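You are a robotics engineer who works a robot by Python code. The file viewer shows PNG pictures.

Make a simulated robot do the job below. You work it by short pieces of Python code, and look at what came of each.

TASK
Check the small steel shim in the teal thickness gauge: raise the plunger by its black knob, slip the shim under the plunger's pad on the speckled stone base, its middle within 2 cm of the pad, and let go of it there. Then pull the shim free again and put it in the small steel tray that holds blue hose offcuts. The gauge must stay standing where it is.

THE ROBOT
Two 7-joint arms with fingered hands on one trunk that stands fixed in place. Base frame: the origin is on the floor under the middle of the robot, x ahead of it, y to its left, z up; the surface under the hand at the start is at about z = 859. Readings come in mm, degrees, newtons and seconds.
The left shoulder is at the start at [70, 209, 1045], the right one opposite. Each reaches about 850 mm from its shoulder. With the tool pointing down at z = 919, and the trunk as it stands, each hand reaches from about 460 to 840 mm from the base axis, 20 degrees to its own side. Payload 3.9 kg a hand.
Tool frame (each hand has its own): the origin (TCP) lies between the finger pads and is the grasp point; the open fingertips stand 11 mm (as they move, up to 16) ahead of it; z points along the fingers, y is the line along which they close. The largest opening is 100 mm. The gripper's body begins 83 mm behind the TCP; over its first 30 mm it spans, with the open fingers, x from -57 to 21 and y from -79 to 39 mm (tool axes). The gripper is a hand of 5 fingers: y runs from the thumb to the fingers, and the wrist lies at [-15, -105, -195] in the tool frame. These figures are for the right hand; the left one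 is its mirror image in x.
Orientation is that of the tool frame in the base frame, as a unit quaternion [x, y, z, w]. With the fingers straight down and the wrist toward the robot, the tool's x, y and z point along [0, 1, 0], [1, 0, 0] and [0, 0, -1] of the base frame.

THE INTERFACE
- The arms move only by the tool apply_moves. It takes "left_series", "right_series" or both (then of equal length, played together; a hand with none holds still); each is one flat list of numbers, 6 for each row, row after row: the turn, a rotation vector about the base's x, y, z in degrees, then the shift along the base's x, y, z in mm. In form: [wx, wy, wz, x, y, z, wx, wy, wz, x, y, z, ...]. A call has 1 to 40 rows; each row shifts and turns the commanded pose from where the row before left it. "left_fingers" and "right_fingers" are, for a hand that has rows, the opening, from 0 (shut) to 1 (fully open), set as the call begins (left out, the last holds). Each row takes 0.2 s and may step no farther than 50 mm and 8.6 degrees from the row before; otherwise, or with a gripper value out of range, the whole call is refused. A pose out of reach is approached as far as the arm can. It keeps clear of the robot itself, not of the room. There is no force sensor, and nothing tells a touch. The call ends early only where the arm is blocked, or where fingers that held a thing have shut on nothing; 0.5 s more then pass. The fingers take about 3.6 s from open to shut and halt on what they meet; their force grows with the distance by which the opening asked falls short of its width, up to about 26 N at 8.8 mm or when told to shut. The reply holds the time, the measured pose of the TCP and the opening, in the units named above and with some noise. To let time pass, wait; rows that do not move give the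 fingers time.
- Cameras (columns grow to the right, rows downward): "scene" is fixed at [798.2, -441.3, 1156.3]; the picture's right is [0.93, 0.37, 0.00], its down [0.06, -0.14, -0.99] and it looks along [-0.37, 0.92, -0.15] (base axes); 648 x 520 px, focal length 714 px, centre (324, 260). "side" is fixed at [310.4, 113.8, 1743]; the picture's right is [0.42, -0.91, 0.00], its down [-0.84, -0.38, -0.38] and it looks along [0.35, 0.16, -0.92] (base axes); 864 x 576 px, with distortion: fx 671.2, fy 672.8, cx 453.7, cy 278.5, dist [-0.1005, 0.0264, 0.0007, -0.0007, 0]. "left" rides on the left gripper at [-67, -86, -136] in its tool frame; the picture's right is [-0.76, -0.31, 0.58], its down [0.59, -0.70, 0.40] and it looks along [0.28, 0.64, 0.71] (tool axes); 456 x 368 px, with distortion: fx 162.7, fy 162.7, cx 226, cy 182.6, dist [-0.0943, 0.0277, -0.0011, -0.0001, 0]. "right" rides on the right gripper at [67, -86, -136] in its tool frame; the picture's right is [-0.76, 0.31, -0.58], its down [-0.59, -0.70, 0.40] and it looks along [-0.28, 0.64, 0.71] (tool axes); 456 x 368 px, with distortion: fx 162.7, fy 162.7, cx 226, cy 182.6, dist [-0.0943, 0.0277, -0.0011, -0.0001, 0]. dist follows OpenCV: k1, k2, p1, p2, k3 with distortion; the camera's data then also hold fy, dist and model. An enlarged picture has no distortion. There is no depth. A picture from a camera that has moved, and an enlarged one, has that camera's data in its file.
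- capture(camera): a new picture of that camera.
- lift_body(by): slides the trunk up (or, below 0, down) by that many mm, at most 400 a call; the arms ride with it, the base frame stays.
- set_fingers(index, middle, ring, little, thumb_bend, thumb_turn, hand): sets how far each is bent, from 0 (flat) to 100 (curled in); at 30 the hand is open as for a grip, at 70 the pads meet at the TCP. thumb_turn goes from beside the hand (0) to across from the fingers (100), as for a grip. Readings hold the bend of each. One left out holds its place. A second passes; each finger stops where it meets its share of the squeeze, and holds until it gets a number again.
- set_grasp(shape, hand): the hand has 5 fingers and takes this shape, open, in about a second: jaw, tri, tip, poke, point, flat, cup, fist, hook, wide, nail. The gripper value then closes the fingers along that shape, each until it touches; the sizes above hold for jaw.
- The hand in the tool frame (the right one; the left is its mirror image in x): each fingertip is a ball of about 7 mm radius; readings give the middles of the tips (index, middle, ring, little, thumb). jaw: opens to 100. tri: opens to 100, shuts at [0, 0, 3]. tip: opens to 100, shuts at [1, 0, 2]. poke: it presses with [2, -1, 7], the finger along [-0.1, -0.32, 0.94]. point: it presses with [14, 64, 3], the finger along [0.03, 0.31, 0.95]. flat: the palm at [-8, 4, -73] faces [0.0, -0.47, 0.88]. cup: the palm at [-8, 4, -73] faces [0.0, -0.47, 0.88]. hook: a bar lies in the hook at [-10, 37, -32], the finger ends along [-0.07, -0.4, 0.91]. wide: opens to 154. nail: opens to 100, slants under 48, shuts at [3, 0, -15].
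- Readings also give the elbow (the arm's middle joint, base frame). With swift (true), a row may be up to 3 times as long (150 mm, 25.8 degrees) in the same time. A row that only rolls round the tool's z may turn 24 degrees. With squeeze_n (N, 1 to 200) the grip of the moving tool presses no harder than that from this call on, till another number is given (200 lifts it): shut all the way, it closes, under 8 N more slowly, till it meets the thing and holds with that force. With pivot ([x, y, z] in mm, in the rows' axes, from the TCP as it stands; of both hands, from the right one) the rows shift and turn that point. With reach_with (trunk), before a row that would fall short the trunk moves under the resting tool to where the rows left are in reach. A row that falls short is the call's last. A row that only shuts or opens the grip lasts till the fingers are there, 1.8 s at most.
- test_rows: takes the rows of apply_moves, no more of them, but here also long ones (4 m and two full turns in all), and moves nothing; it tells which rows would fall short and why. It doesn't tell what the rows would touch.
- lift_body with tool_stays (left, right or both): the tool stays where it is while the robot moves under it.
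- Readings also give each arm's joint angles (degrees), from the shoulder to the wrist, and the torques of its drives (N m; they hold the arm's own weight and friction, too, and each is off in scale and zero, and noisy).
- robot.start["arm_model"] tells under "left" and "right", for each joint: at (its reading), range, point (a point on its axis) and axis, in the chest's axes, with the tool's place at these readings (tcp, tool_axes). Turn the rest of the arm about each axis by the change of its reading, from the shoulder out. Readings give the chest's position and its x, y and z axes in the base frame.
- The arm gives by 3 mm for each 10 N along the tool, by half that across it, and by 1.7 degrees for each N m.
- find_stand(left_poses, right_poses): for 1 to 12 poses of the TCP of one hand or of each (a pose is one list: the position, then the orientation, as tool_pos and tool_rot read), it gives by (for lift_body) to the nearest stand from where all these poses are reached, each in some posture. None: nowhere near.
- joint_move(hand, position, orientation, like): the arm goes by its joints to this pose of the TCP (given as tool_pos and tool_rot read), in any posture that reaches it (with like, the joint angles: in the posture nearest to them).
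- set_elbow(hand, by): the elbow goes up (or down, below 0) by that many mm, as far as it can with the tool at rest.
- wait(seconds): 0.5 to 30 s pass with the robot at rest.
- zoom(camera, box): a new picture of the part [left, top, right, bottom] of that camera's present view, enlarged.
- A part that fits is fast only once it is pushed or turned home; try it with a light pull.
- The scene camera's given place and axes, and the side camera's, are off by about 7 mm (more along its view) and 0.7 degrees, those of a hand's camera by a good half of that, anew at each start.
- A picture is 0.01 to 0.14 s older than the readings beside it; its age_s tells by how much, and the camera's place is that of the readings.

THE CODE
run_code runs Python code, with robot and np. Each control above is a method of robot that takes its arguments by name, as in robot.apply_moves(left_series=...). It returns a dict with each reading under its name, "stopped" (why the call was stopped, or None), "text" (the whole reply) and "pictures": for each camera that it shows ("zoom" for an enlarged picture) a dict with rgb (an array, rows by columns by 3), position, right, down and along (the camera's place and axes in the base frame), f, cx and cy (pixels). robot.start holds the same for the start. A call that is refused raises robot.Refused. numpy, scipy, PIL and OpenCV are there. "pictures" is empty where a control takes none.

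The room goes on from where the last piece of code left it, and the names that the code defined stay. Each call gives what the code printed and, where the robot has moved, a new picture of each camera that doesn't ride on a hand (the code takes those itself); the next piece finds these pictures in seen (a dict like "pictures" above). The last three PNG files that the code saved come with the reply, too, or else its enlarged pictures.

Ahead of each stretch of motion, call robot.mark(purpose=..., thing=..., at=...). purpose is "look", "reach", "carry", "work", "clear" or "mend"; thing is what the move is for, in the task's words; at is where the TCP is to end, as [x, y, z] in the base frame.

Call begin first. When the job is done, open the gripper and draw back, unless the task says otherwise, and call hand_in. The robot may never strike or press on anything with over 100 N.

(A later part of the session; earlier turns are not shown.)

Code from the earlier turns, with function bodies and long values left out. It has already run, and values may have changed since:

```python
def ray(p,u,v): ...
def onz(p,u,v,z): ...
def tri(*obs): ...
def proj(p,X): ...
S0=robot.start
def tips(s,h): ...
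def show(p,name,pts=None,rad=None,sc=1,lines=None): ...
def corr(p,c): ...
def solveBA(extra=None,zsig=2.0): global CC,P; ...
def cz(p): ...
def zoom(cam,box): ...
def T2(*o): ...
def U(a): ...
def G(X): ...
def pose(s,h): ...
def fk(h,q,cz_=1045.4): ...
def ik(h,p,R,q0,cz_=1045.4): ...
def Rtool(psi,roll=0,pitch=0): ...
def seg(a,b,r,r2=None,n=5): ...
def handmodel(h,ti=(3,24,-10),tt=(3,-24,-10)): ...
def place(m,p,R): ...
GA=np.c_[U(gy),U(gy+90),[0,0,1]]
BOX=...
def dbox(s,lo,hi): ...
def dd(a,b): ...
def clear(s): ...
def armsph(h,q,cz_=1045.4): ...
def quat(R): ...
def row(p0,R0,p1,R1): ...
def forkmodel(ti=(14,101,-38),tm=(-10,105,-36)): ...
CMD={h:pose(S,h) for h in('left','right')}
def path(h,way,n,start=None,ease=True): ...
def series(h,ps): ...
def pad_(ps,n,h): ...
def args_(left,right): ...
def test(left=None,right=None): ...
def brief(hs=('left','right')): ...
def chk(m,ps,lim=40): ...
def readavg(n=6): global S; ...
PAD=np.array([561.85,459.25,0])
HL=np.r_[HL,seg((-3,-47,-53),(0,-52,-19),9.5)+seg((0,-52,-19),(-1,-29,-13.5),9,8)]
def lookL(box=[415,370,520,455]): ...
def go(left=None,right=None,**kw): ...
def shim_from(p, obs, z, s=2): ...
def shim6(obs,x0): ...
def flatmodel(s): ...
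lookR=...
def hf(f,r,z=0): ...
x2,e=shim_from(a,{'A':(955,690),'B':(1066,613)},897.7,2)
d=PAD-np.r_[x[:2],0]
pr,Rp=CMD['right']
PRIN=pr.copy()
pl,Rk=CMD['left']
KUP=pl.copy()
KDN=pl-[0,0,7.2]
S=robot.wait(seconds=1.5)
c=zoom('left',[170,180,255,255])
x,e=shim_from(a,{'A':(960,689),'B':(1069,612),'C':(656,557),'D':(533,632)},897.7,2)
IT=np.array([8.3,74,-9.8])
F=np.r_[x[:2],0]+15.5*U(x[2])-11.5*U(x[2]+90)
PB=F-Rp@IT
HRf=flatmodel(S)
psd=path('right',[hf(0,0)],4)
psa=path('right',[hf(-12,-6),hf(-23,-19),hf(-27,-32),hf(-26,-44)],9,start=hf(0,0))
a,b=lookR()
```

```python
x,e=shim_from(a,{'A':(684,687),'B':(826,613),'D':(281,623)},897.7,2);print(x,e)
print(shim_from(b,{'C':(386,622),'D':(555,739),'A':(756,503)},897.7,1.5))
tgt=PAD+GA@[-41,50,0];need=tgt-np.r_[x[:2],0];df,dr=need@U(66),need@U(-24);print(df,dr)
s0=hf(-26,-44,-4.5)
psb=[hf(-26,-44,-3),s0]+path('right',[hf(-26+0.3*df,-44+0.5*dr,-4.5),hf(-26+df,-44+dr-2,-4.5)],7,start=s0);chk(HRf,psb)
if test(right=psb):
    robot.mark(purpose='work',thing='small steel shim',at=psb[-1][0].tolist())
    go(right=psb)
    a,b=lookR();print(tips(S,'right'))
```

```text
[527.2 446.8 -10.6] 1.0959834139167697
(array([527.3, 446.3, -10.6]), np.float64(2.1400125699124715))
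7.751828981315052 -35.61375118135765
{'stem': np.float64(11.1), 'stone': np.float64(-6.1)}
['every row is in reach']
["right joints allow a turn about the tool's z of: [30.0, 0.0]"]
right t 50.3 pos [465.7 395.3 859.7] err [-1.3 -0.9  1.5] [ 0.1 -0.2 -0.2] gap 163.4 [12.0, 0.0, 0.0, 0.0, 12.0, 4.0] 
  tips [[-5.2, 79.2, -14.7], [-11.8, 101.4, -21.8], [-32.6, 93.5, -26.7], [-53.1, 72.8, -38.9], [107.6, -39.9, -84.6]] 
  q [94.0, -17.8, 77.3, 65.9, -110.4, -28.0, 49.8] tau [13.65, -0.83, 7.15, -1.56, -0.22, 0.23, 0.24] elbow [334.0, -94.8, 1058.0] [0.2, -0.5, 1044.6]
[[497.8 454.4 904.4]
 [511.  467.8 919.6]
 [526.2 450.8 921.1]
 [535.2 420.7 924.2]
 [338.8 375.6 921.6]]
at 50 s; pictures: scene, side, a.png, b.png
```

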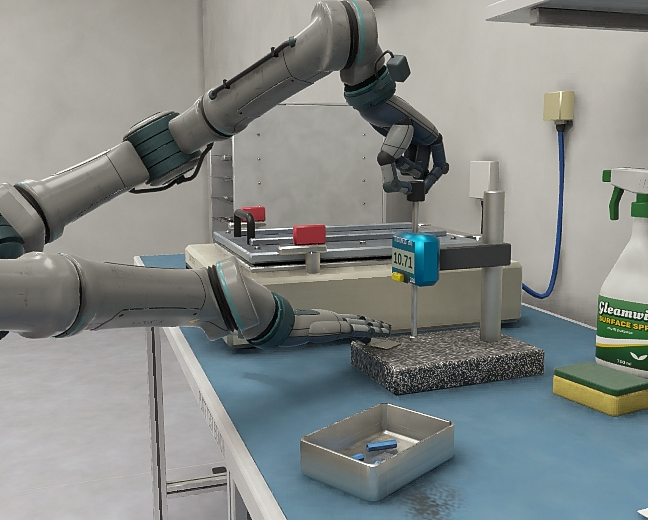

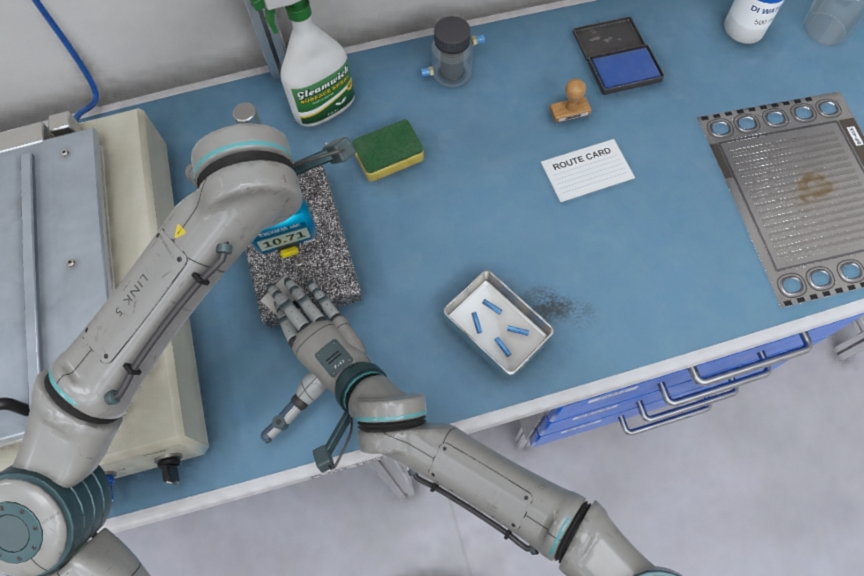

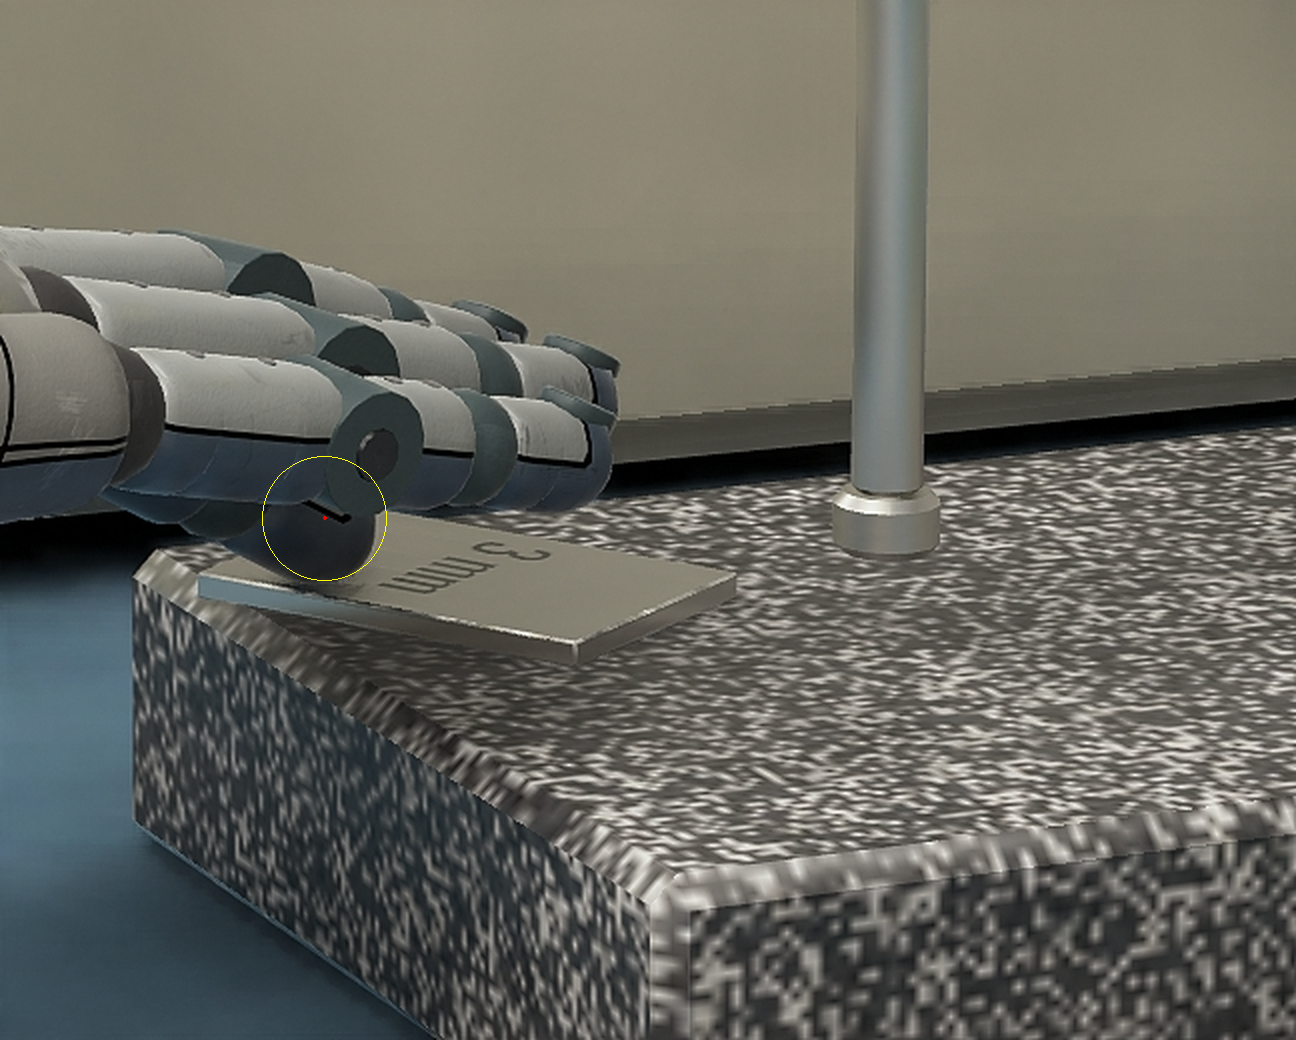

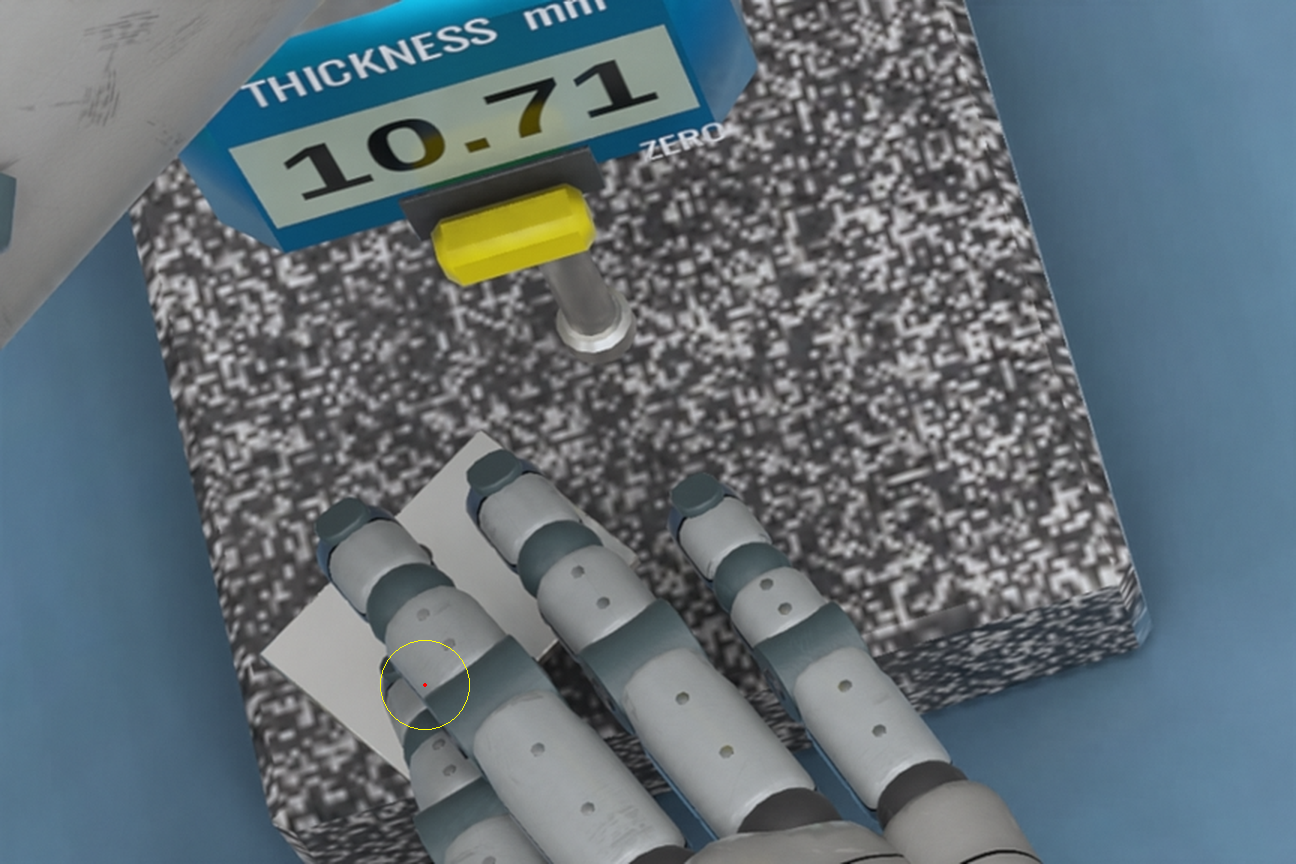

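```python
x,e=shim_from(a,{'A':(576,644),'B':(736,574),'D':(199,576)},897.7,2);print(x,e,G(np.r_[x[:2],0]))
tgt=PAD+GA@[-38,53,0];need=tgt-np.r_[x[:2],0];print(need)
p0=CMD['right'][0]
psb=path('right',[(p0+need,Rp)],5);chk(HRf,psb)
if test(right=psb):
    robot.mark(purpose='work',thing='small steel shim',at=psb[-1][0].tolist())
    go(right=psb)
    a,b=lookR();print(tips(S,'right'))
```

```text
[512.8 460.2 -14.2] 1.63283330647198 [-35.5  33.9   0. ]
[-14.8  12.4   0. ]
{'stem': np.float64(24.1), 'stone': np.float64(-6.1)}
['every row is in reach']
["right joints allow a turn about the tool's z of: [20.0, 0.0]"]
right t 51.6 pos [451.4 409.5 858.7] err [-0.8  0.9  0.5] [ 0.3 -0.2 -0.1] gap 163.4 [12.0, 0.0, 0.0, 0.0, 12.0, 4.0] 
  tips [[-5.2, 79.2, -14.7], [-11.8, 101.4, -21.8], [-32.6, 93.5, -26.7], [-53.1, 72.8, -38.9], [107.6, -39.9, -84.6]] 
  q [93.7, -20.1, 77.4, 65.2, -113.1, -29.2, 53.5] tau [12.24, -0.87, 6.49, -0.93, -0.25, 0.11, 0.28] elbow [332.1, -82.7, 1056.9] [0.2, -0.6, 1044.7]
[[483.3 468.5 903.6]
 [496.5 481.8 919. ]
 [511.8 464.9 920.4]
 [520.7 434.8 923.4]
 [324.4 389.3 920.4]]
at 52 s; pictures: scene, side, a.png, b.png
```

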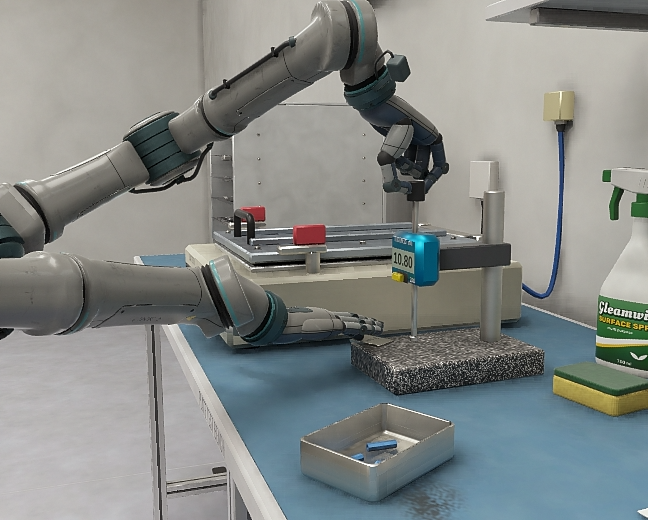

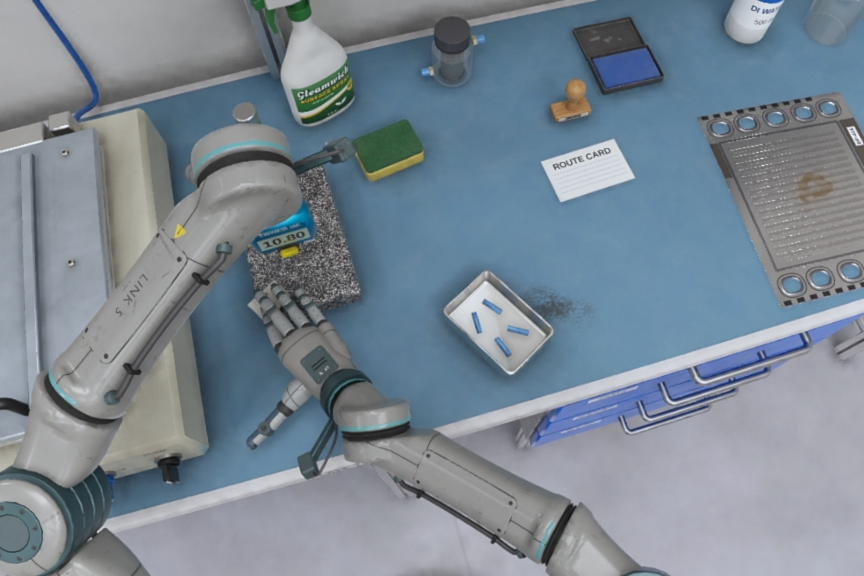

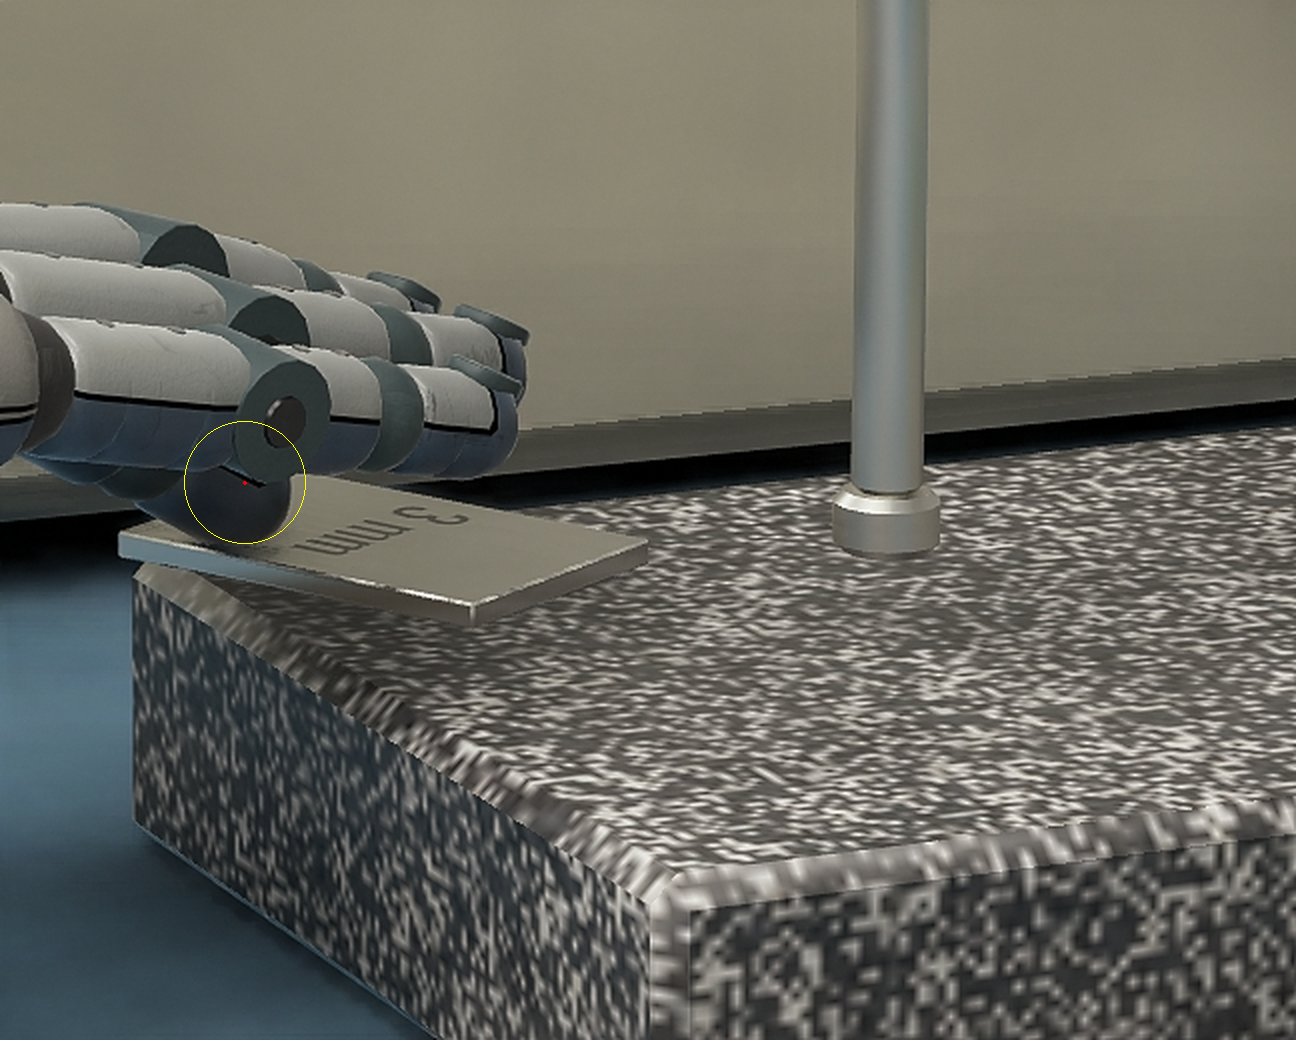

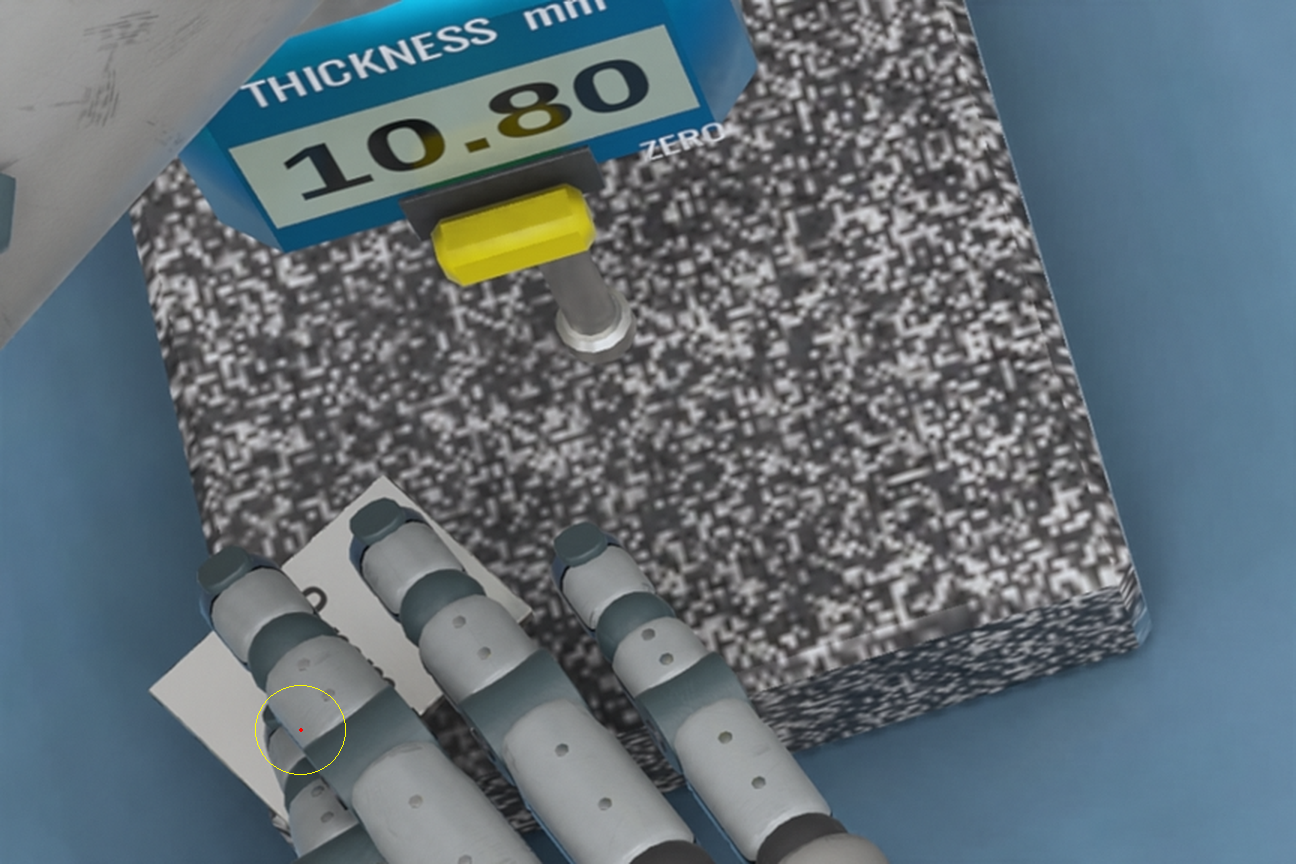

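```python
x,e=shim_from(a,{'A':(471,605),'B':(649,541),'D':(118,535)},897.7,2);print(x,e,G(np.r_[x[:2],0]))
p0=CMD['right'][0];ur=U(-24);uf=U(66)
psr=[(p0+r*ur+f*uf+[0,0,z],Rp) for r,f,z in [(5,0,0),(11,0,1),(14,1,4),(15,0,10),(17,-6,21),(20,-16,32)]]
KD0=CMD['left'][0]-[0,0,11.5]
psl=path('left',[(KD0,Rk)],6);chk(HRf,psr)
if test(left=psl,right=psr):
    robot.mark(purpose='clear',thing='small steel shim',at=psr[-1][0].tolist())
    go(left=psl,right=psr)
    a,b=lookR()
```

```text
[498.9 471.9 -17.8] 2.285044343554432 [-37.8  52.    0. ]
{'head': np.float64(33.4), 'btn': np.float64(28.9), 'stem': np.float64(22.7), 'stone': np.float64(-6.1)}
['every row is in reach']
["left joints allow a turn about the tool's z of: [120.0, -70.0]", "right joints allow a turn about the tool's z of: [40.0, 0.0]"]
left t 53.3 pos [ 558.4  461.1 1083. ] err [0.9 0.7 1. ] [-0.2  0.1 -0.1] gap 18.6 [73.0, 100.0, 100.0, 100.0, 47.0, 100.0] 
  tips [[-3.5, 16.8, -13.3], [8.0, -15.9, -48.2], [23.5, -19.8, -53.6], [31.3, -17.3, -63.5], [-2.7, -17.4, -15.4]] 
  q [138.2, 61.8, 63.6, 82.0, -64.8, -122.7, 111.4] tau [14.69, -8.32, 6.7, -1.12, -0.35, -0.64, -0.09] elbow [186.6, 448.7, 1153.2] [-0.4, 0.2, 1043.5]
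right t 53.3 pos [462.6 387.2 890.2] err [-1.4  1.4 -0. ] [ 0.  -0.  -0.2] gap 162.1 [15.0, 0.0, 0.0, 0.0, 12.0, 4.0] 
  tips [[-4.5, 75.4, -12.9], [-11.8, 101.4, -21.8], [-32.6, 93.5, -26.7], [-53.1, 72.8, -38.9], [107.6, -39.9, -84.6]] 
  q [97.7, -15.0, 79.6, 70.0, -106.5, -30.8, 49.5] tau [13.53, 0.3, 8.0, -2.16, -0.37, 0.37, 0.27] elbow [338.4, -106.4, 1075.4] [-0.4, 0.2, 1043.5]
at 53 s; pictures: scene, side, a.png, b.png
```

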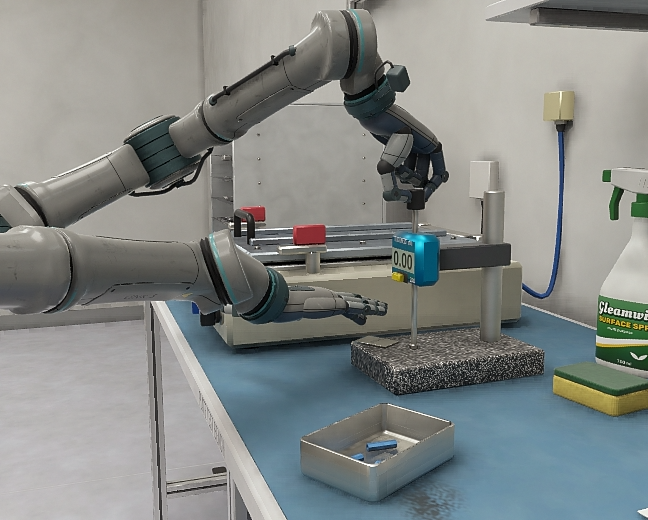

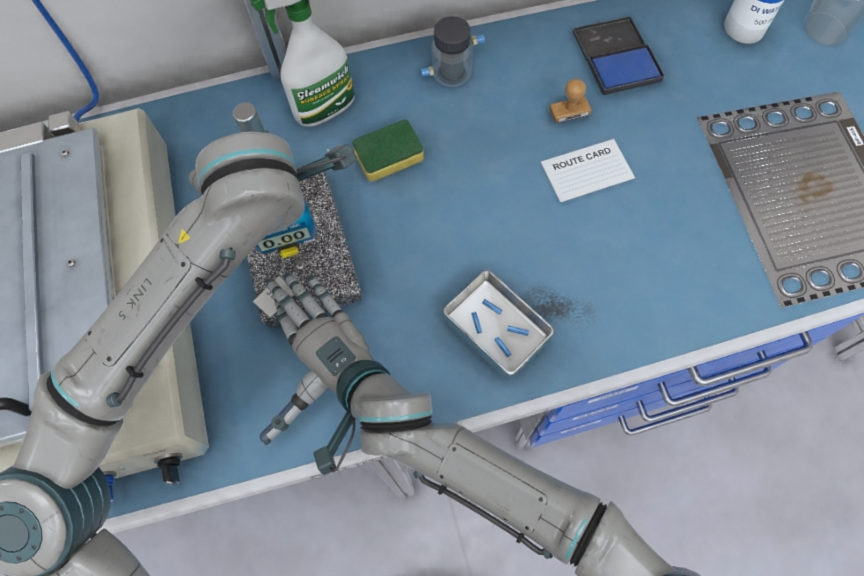

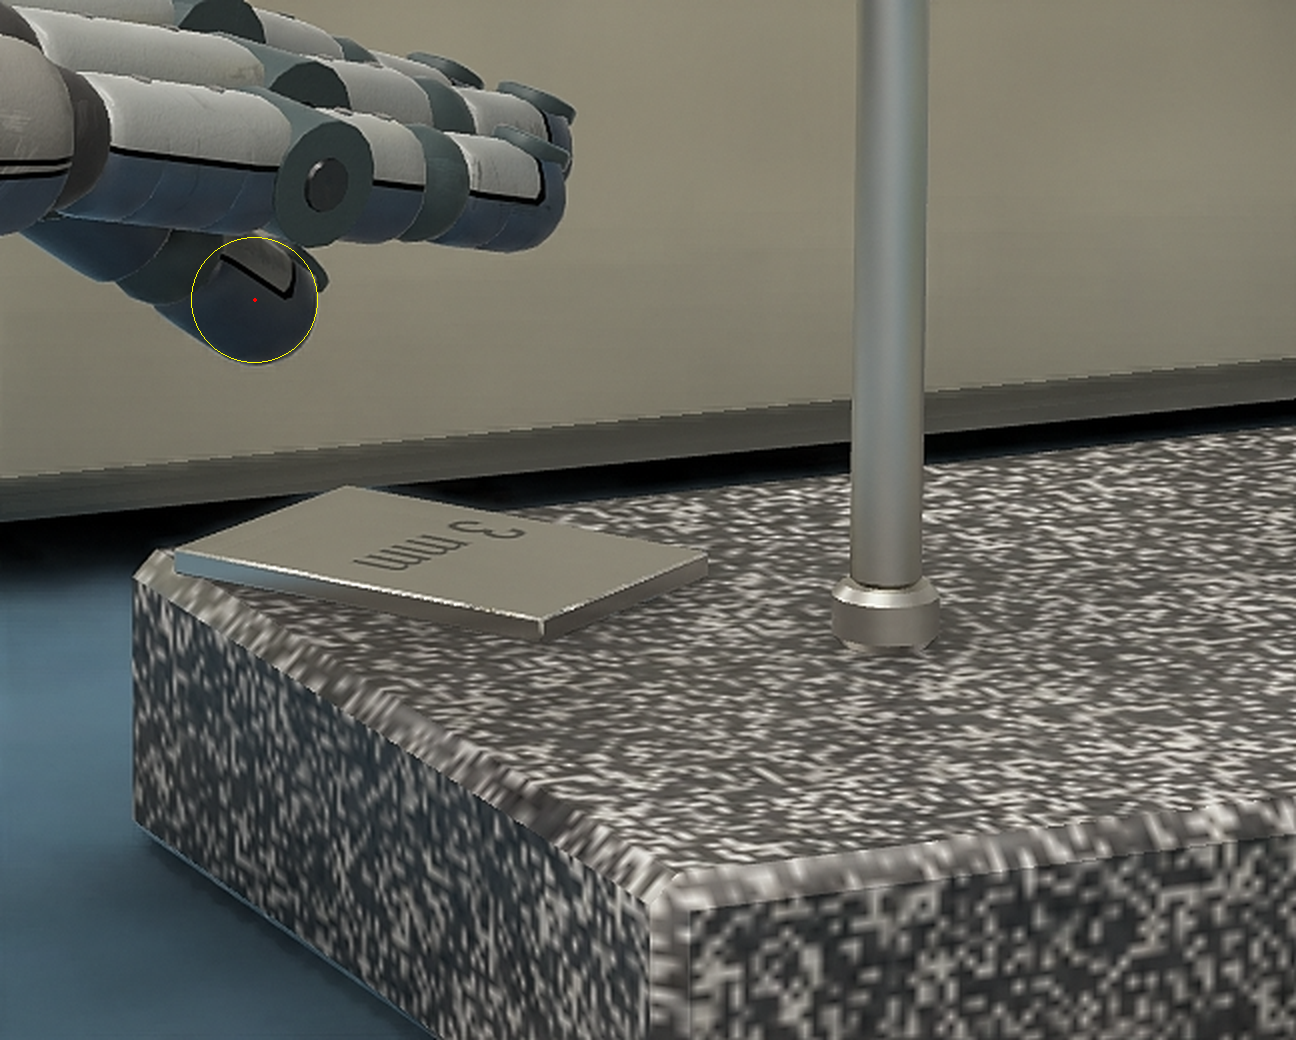

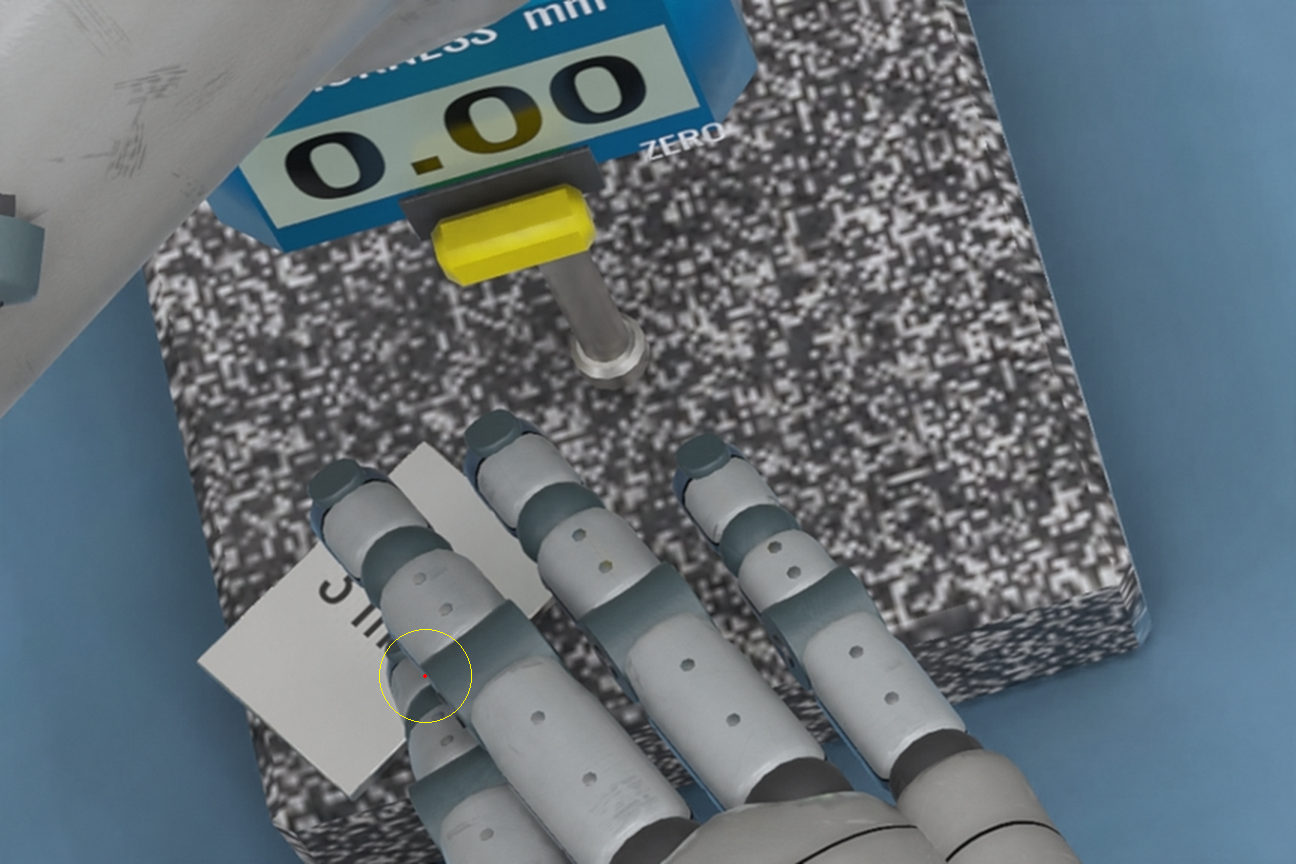

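```python
x,e=shim_from(a,{'A':(541,620),'B':(708,554),'D':(175,551),'C':(346,486)},897.7,2);print(x,e,G(np.r_[x[:2],0]))
xb,e=shim_from(b,{'B':(424,440),'C':(196,661),'D':(353,794)},897.7,1.5);print(xb,e)
x=(x+xb)/2;SC=np.r_[x[:2],897.7];SY=x[2]
BALL=np.array([-2.7,-0.3,-15.1])
for th in (8,10,12,14):
    R=Rtool(SY+90,-th);p=SC+4.5*U(SY)-R@BALL;p[2]=888
    print(th,[(round(dbox(place(HL,p+[0,0,z],R),*BOX['head']),1),round(dbox(place(HL,p+[0,0,z],R),*BOX['btn']),1)) for z in(0,10,20)])
print(G(SC+4.5*U(SY)-23*U(SY+90)),G(SC+4.5*U(SY)+23*U(SY+90)))
```

```text
[507.1 468.4 -15.9] 1.617609154153456 [-34.1  43.8   0. ]
[507.2 468.4 -15. ] 1.7554038140731336
8 [(np.float64(1.8), np.float64(15.8)), (np.float64(-0.3), np.float64(15.8)), (np.float64(-0.3), np.float64(16.6))]
10 [(np.float64(4.1), np.float64(18.8)), (np.float64(2.3), np.float64(18.8)), (np.float64(2.3), np.float64(19.5))]
12 [(np.float64(6.6), np.float64(21.8)), (np.float64(4.8), np.float64(21.8)), (np.float64(4.8), np.float64(22.3))]
14 [(np.float64(9.1), np.float64(24.7)), (np.float64(7.4), np.float64(24.7)), (np.float64(7.4), np.float64(25.2))]
[-51.2  27.7 897.7] [-12.2  52.1 897.7]
at 53 s; pictures: none, as the robot has not moved
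```

```python
Rg=Rtool(SY+90,-14);pg=SC+4.0*U(SY)-Rg@BALL;pg[2]=886.8
pk0=CMD['left'][0]
hold=[(pk0+[0,0,z],Rk) for z in(0,0,0.5,1.5,2.5)]
wl=[(pk0+44*U(150)+[0,0,4],Rtool(61,-1)),(PAD+GA@[-42,62,1045],Rtool(67,-8)),(PAD+GA@[-46,58,955],Rtool(73,-14)),(pg+4*U(SY+180)+[0,0,28],Rg),(pg+[0,0,10],Rg)]
psl=hold+path('left',wl,15,start=hold[-1]);chk(HL,psl[5:])
pr0=CMD['right'][0]
psr=path('right',[(np.array([470,270,965.]),Rtool(62,0,-16)),(np.array([520,-170,1010.]),Rtool(20,0,0))],18);chk(HRf,psr)
ql=np.array(S['left_joint angles']);qr=np.array(S['right_joint angles']);out=[]
for A,B in zip(psl,pad_(psr,len(psl),'right')):
    ql,_=ik('left',*A,ql);qr,_=ik('right',*B,qr)
    out.append(round(dd(np.r_[place(HL,*A),armsph('left',ql)],np.r_[place(HRf,*B),armsph('right',qr)])))
print(out,ql,qr,np.linalg.norm(np.array(series('right',psr)).reshape(-1,6)[:,3:],axis=1).max())
if test(left=psl,right=psr) and min(out)>30:
    robot.mark(purpose='reach',thing='small steel shim',at=pg.tolist())
    go(left=psl,right=psr,left_fingers=0.42)
    a,b=lookL([330,295,438,382]);print(tips(S,'left')[[0,4]])
```

```text
{'head': np.float64(7.9), 'btn': np.float64(25.2), 'stem': np.float64(23.4), 'knob': np.float64(6.0), 'stone': np.float64(6.9)}
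{'head': np.float64(31.7), 'btn': np.float64(22.2), 'stem': np.float64(34.3), 'stone': np.float64(33.8)}
[116, 107, 99, 91, 93, 117, 155, 201, 238, 256, 276, 299, 308, 308, 308, 308, 308, 308, 308, 308] [ 134.1   87.9   51.2  113.   -91.5 -106.6  137. ] [127.1  64.2  75.4 114.4 -63.3 -81.5  55.4] 43.18722804255906
['every row is in reach']
["left joints allow a turn about the tool's z of: [320.0, -30.0]", "right joints allow a turn about the tool's z of: [140.0, -280.0]"]
left t 57.8 pos [510.4 465.2 897.8] err [-1.7 -2.1  1. ] [ 0.1 -0.  -0.2] gap 42.2 [63.0, 91.0, 94.0, 96.0, 43.0, 100.0] 
  tips [[-0.9, 27.5, -14.0], [9.1, -12.4, -34.1], [22.9, -16.9, -41.0], [33.1, -15.4, -49.4], [-1.9, -28.9, -13.8]] 
  q [135.4, 87.8, 50.2, 113.2, -91.0, -106.9, 137.1] tau [11.35, -8.46, 8.45, -0.55, -0.74, -0.25, -0.08] elbow [105.3, 496.8, 1055.6] [-0.8, -0.0, 1043.6]
right t 57.8 pos [ 518.3 -170.2 1009.9] err [-1.7 -0.2 -0.1] [-0.1 -0.1  0.2] gap 162.1 [15.0, 0.0, 0.0, 0.0, 12.0, 4.0] 
  tips [[-4.5, 75.4, -12.9], [-11.8, 101.4, -21.8], [-32.6, 93.5, -26.7], [-53.1, 72.8, -38.9], [107.6, -39.9, -84.6]] 
  q [128.4, 64.0, 74.3, 114.5, -62.9, -81.2, 55.3] tau [11.09, -5.11, 7.75, -3.12, -0.51, 0.25, 0.29] elbow [193.5, -453.0, 1129.0] [-0.8, -0.0, 1043.6]
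[[515.4 492.3 911.6]
 [501.2 437.8 911.6]]
at 58 s; pictures: scene, side, a.png, b.png
```

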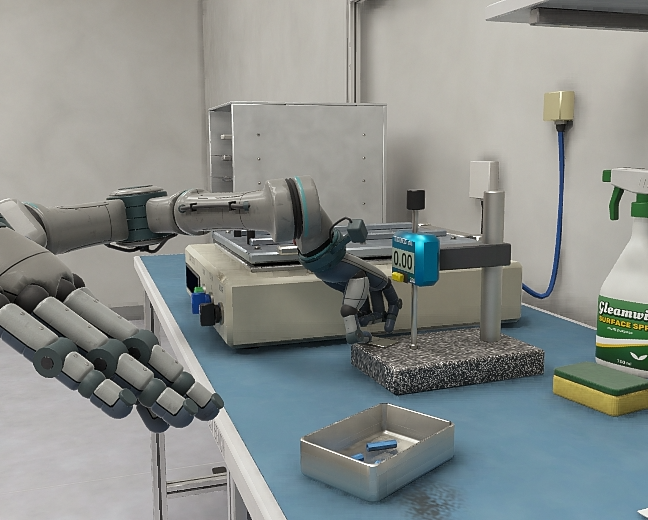

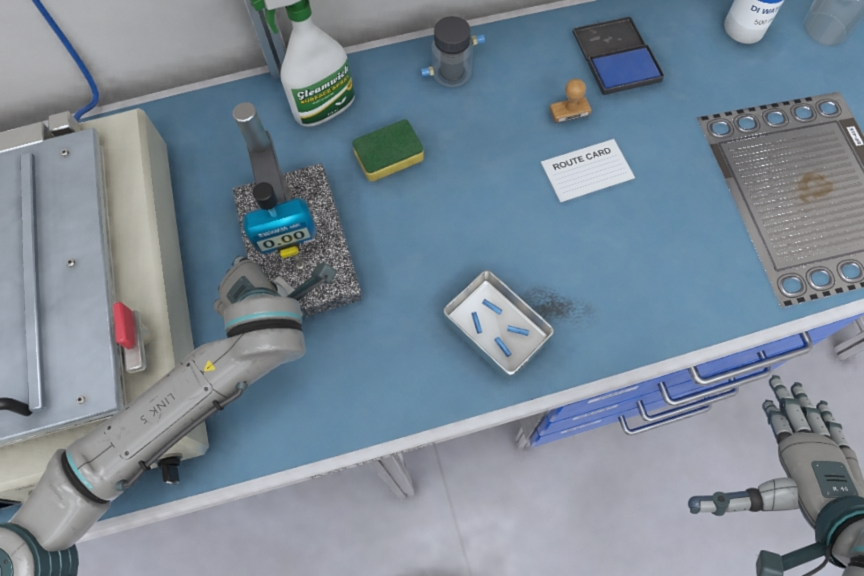

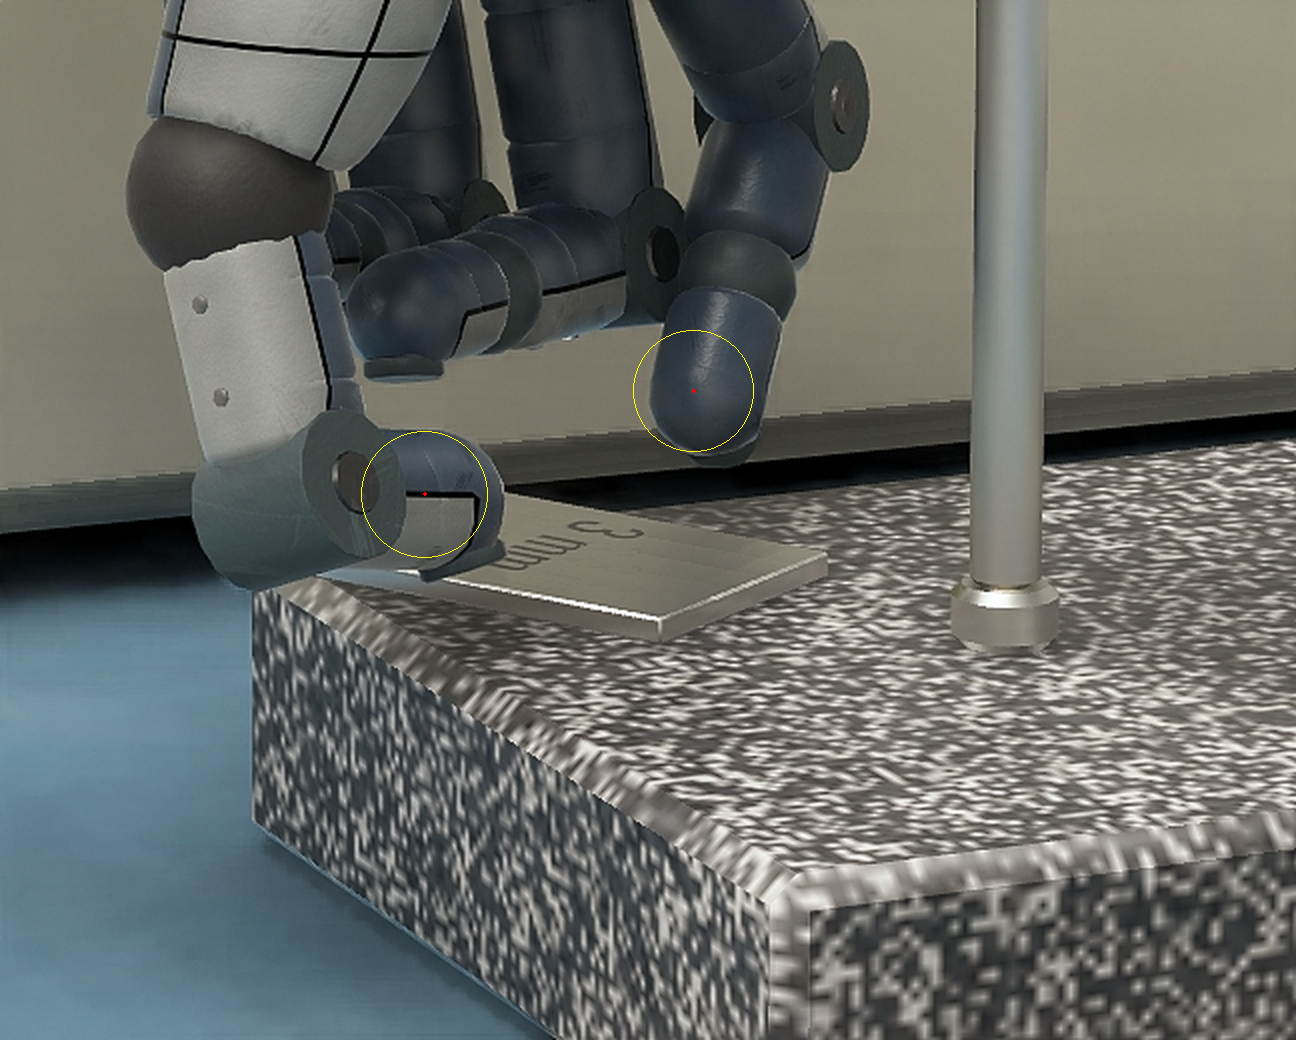

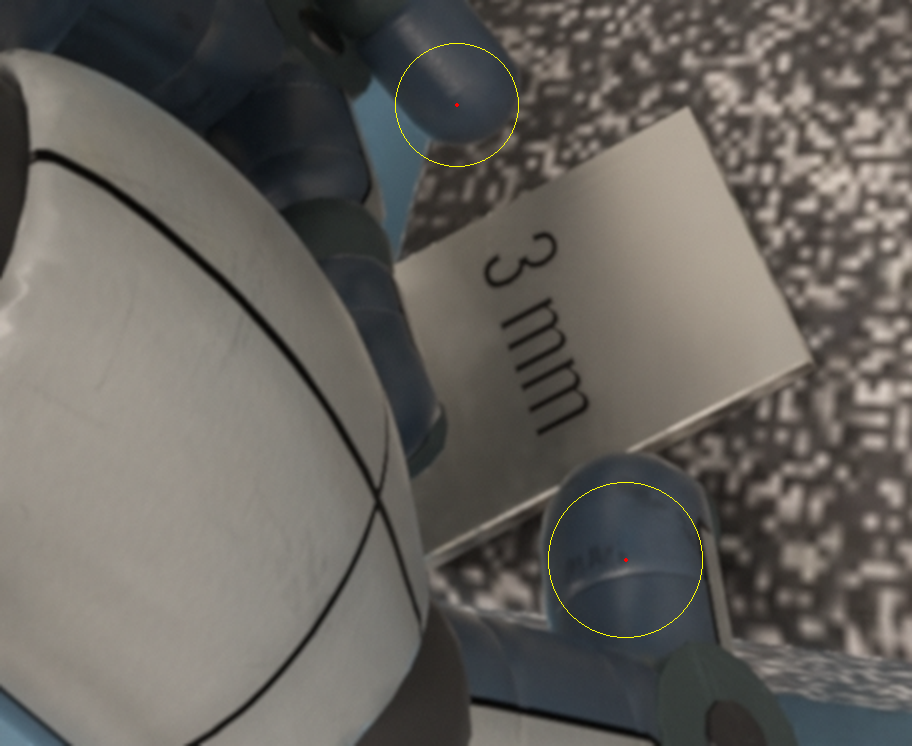

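```python
CAMT=RL0=None
pL0,RL0=pose(S0,'left');c0=S0['pictures']['left']
CAMT=RL0.T@(c0['position']-pL0);CAMR=RL0.T@np.c_[c0['right'],c0['down'],c0['along']]
def tool_from_cam(p):
    R=np.c_[p['right'],p['down'],p['along']]@CAMR.T;return p['position']-R@CAMT,R
pn,Rn=tool_from_cam(b);print(CAMT,pn,pn-CMD['left'][0])
xl,e=shim_from(b,{'A':(810,359),'B':(689,106),'D':(428,562)},897.7);print(xl,e)
d=pn+Rn@BALL-np.r_[(xl[:2]+SC[:2])/2,0];print('balls on shim',d@U(SY),d@U(SY+90))
corr_=np.clip(4.3-d@U(SY),-2,2)*U(SY)+np.clip(-d@U(SY+90),-2,2)*U(SY+90)
p2=pg+0.7*corr_;print(p2)
robot.mark(purpose='reach',thing='small steel shim',at=p2.tolist())
go(left=[(p2+[0,0,6],Rg),(p2+[0,0,2.5],Rg),(p2,Rg)])
ok=go(left=[(p2,Rg)],left_fingers=0.0,squeeze_n=5)
a,b=lookL([330,295,438,382]);print(tips(S,'left')[[0,4]])
```

```text
[ -66.7  -87.7 -136.9] [512.8 467.8 897.8] [0.7 0.4 1. ]
[508.1 470.1 -14.2] 22.776999467482938
balls on shim 4.355206127165565 -0.31660496298154606
[512.1 467.6 886.8]
["left joints allow a turn about the tool's z of: [310.0, -30.0]"]
left t 58.7 pos [512.4 467.1 889.3] err [ 0.3 -0.5  2.5] [-0.1 -0.1 -0.2] gap 41.4 [63.0, 91.0, 94.0, 96.0, 44.0, 100.0] 
  tips [[-0.9, 27.5, -14.0], [9.1, -12.4, -34.1], [22.9, -16.9, -41.0], [33.1, -15.4, -49.4], [-2.3, -27.9, -13.9]] 
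  q [134.7, 88.0, 49.5, 112.9, -92.5, -105.0, 136.6] tau [8.03, -8.05, 5.41, -0.33, 0.01, -0.32, -0.25] elbow [110.3, 496.8, 1054.0] [-0.7, -1.2, 1045.2]
["left joints allow a turn about the tool's z of: [310.0, -30.0]"]
left t 60.0 pos [512.7 467.3 889.8] err [ 0.6 -0.3  3. ] [ 0.2 -0.2 -0.2] gap 29.3 [71.0, 94.0, 96.0, 99.0, 47.0, 100.0] 
  tips [[-2.1, 19.8, -15.6], [8.5, -13.8, -37.5], [23.2, -18.9, -45.6], [32.2, -17.9, -54.0], [-3.0, -22.9, -14.6]] 
  q [134.6, 88.0, 49.4, 113.0, -92.9, -105.0, 136.7] tau [8.86, -7.7, 6.36, 0.26, -0.11, -0.21, -0.09] elbow [104.8, 497.3, 1050.7] [-0.4, -1.0, 1045.0]
[[516.3 486.8 905.5]
 [505.9 445.4 904.6]]
at 60 s; pictures: scene, side, a.png, b.png
```

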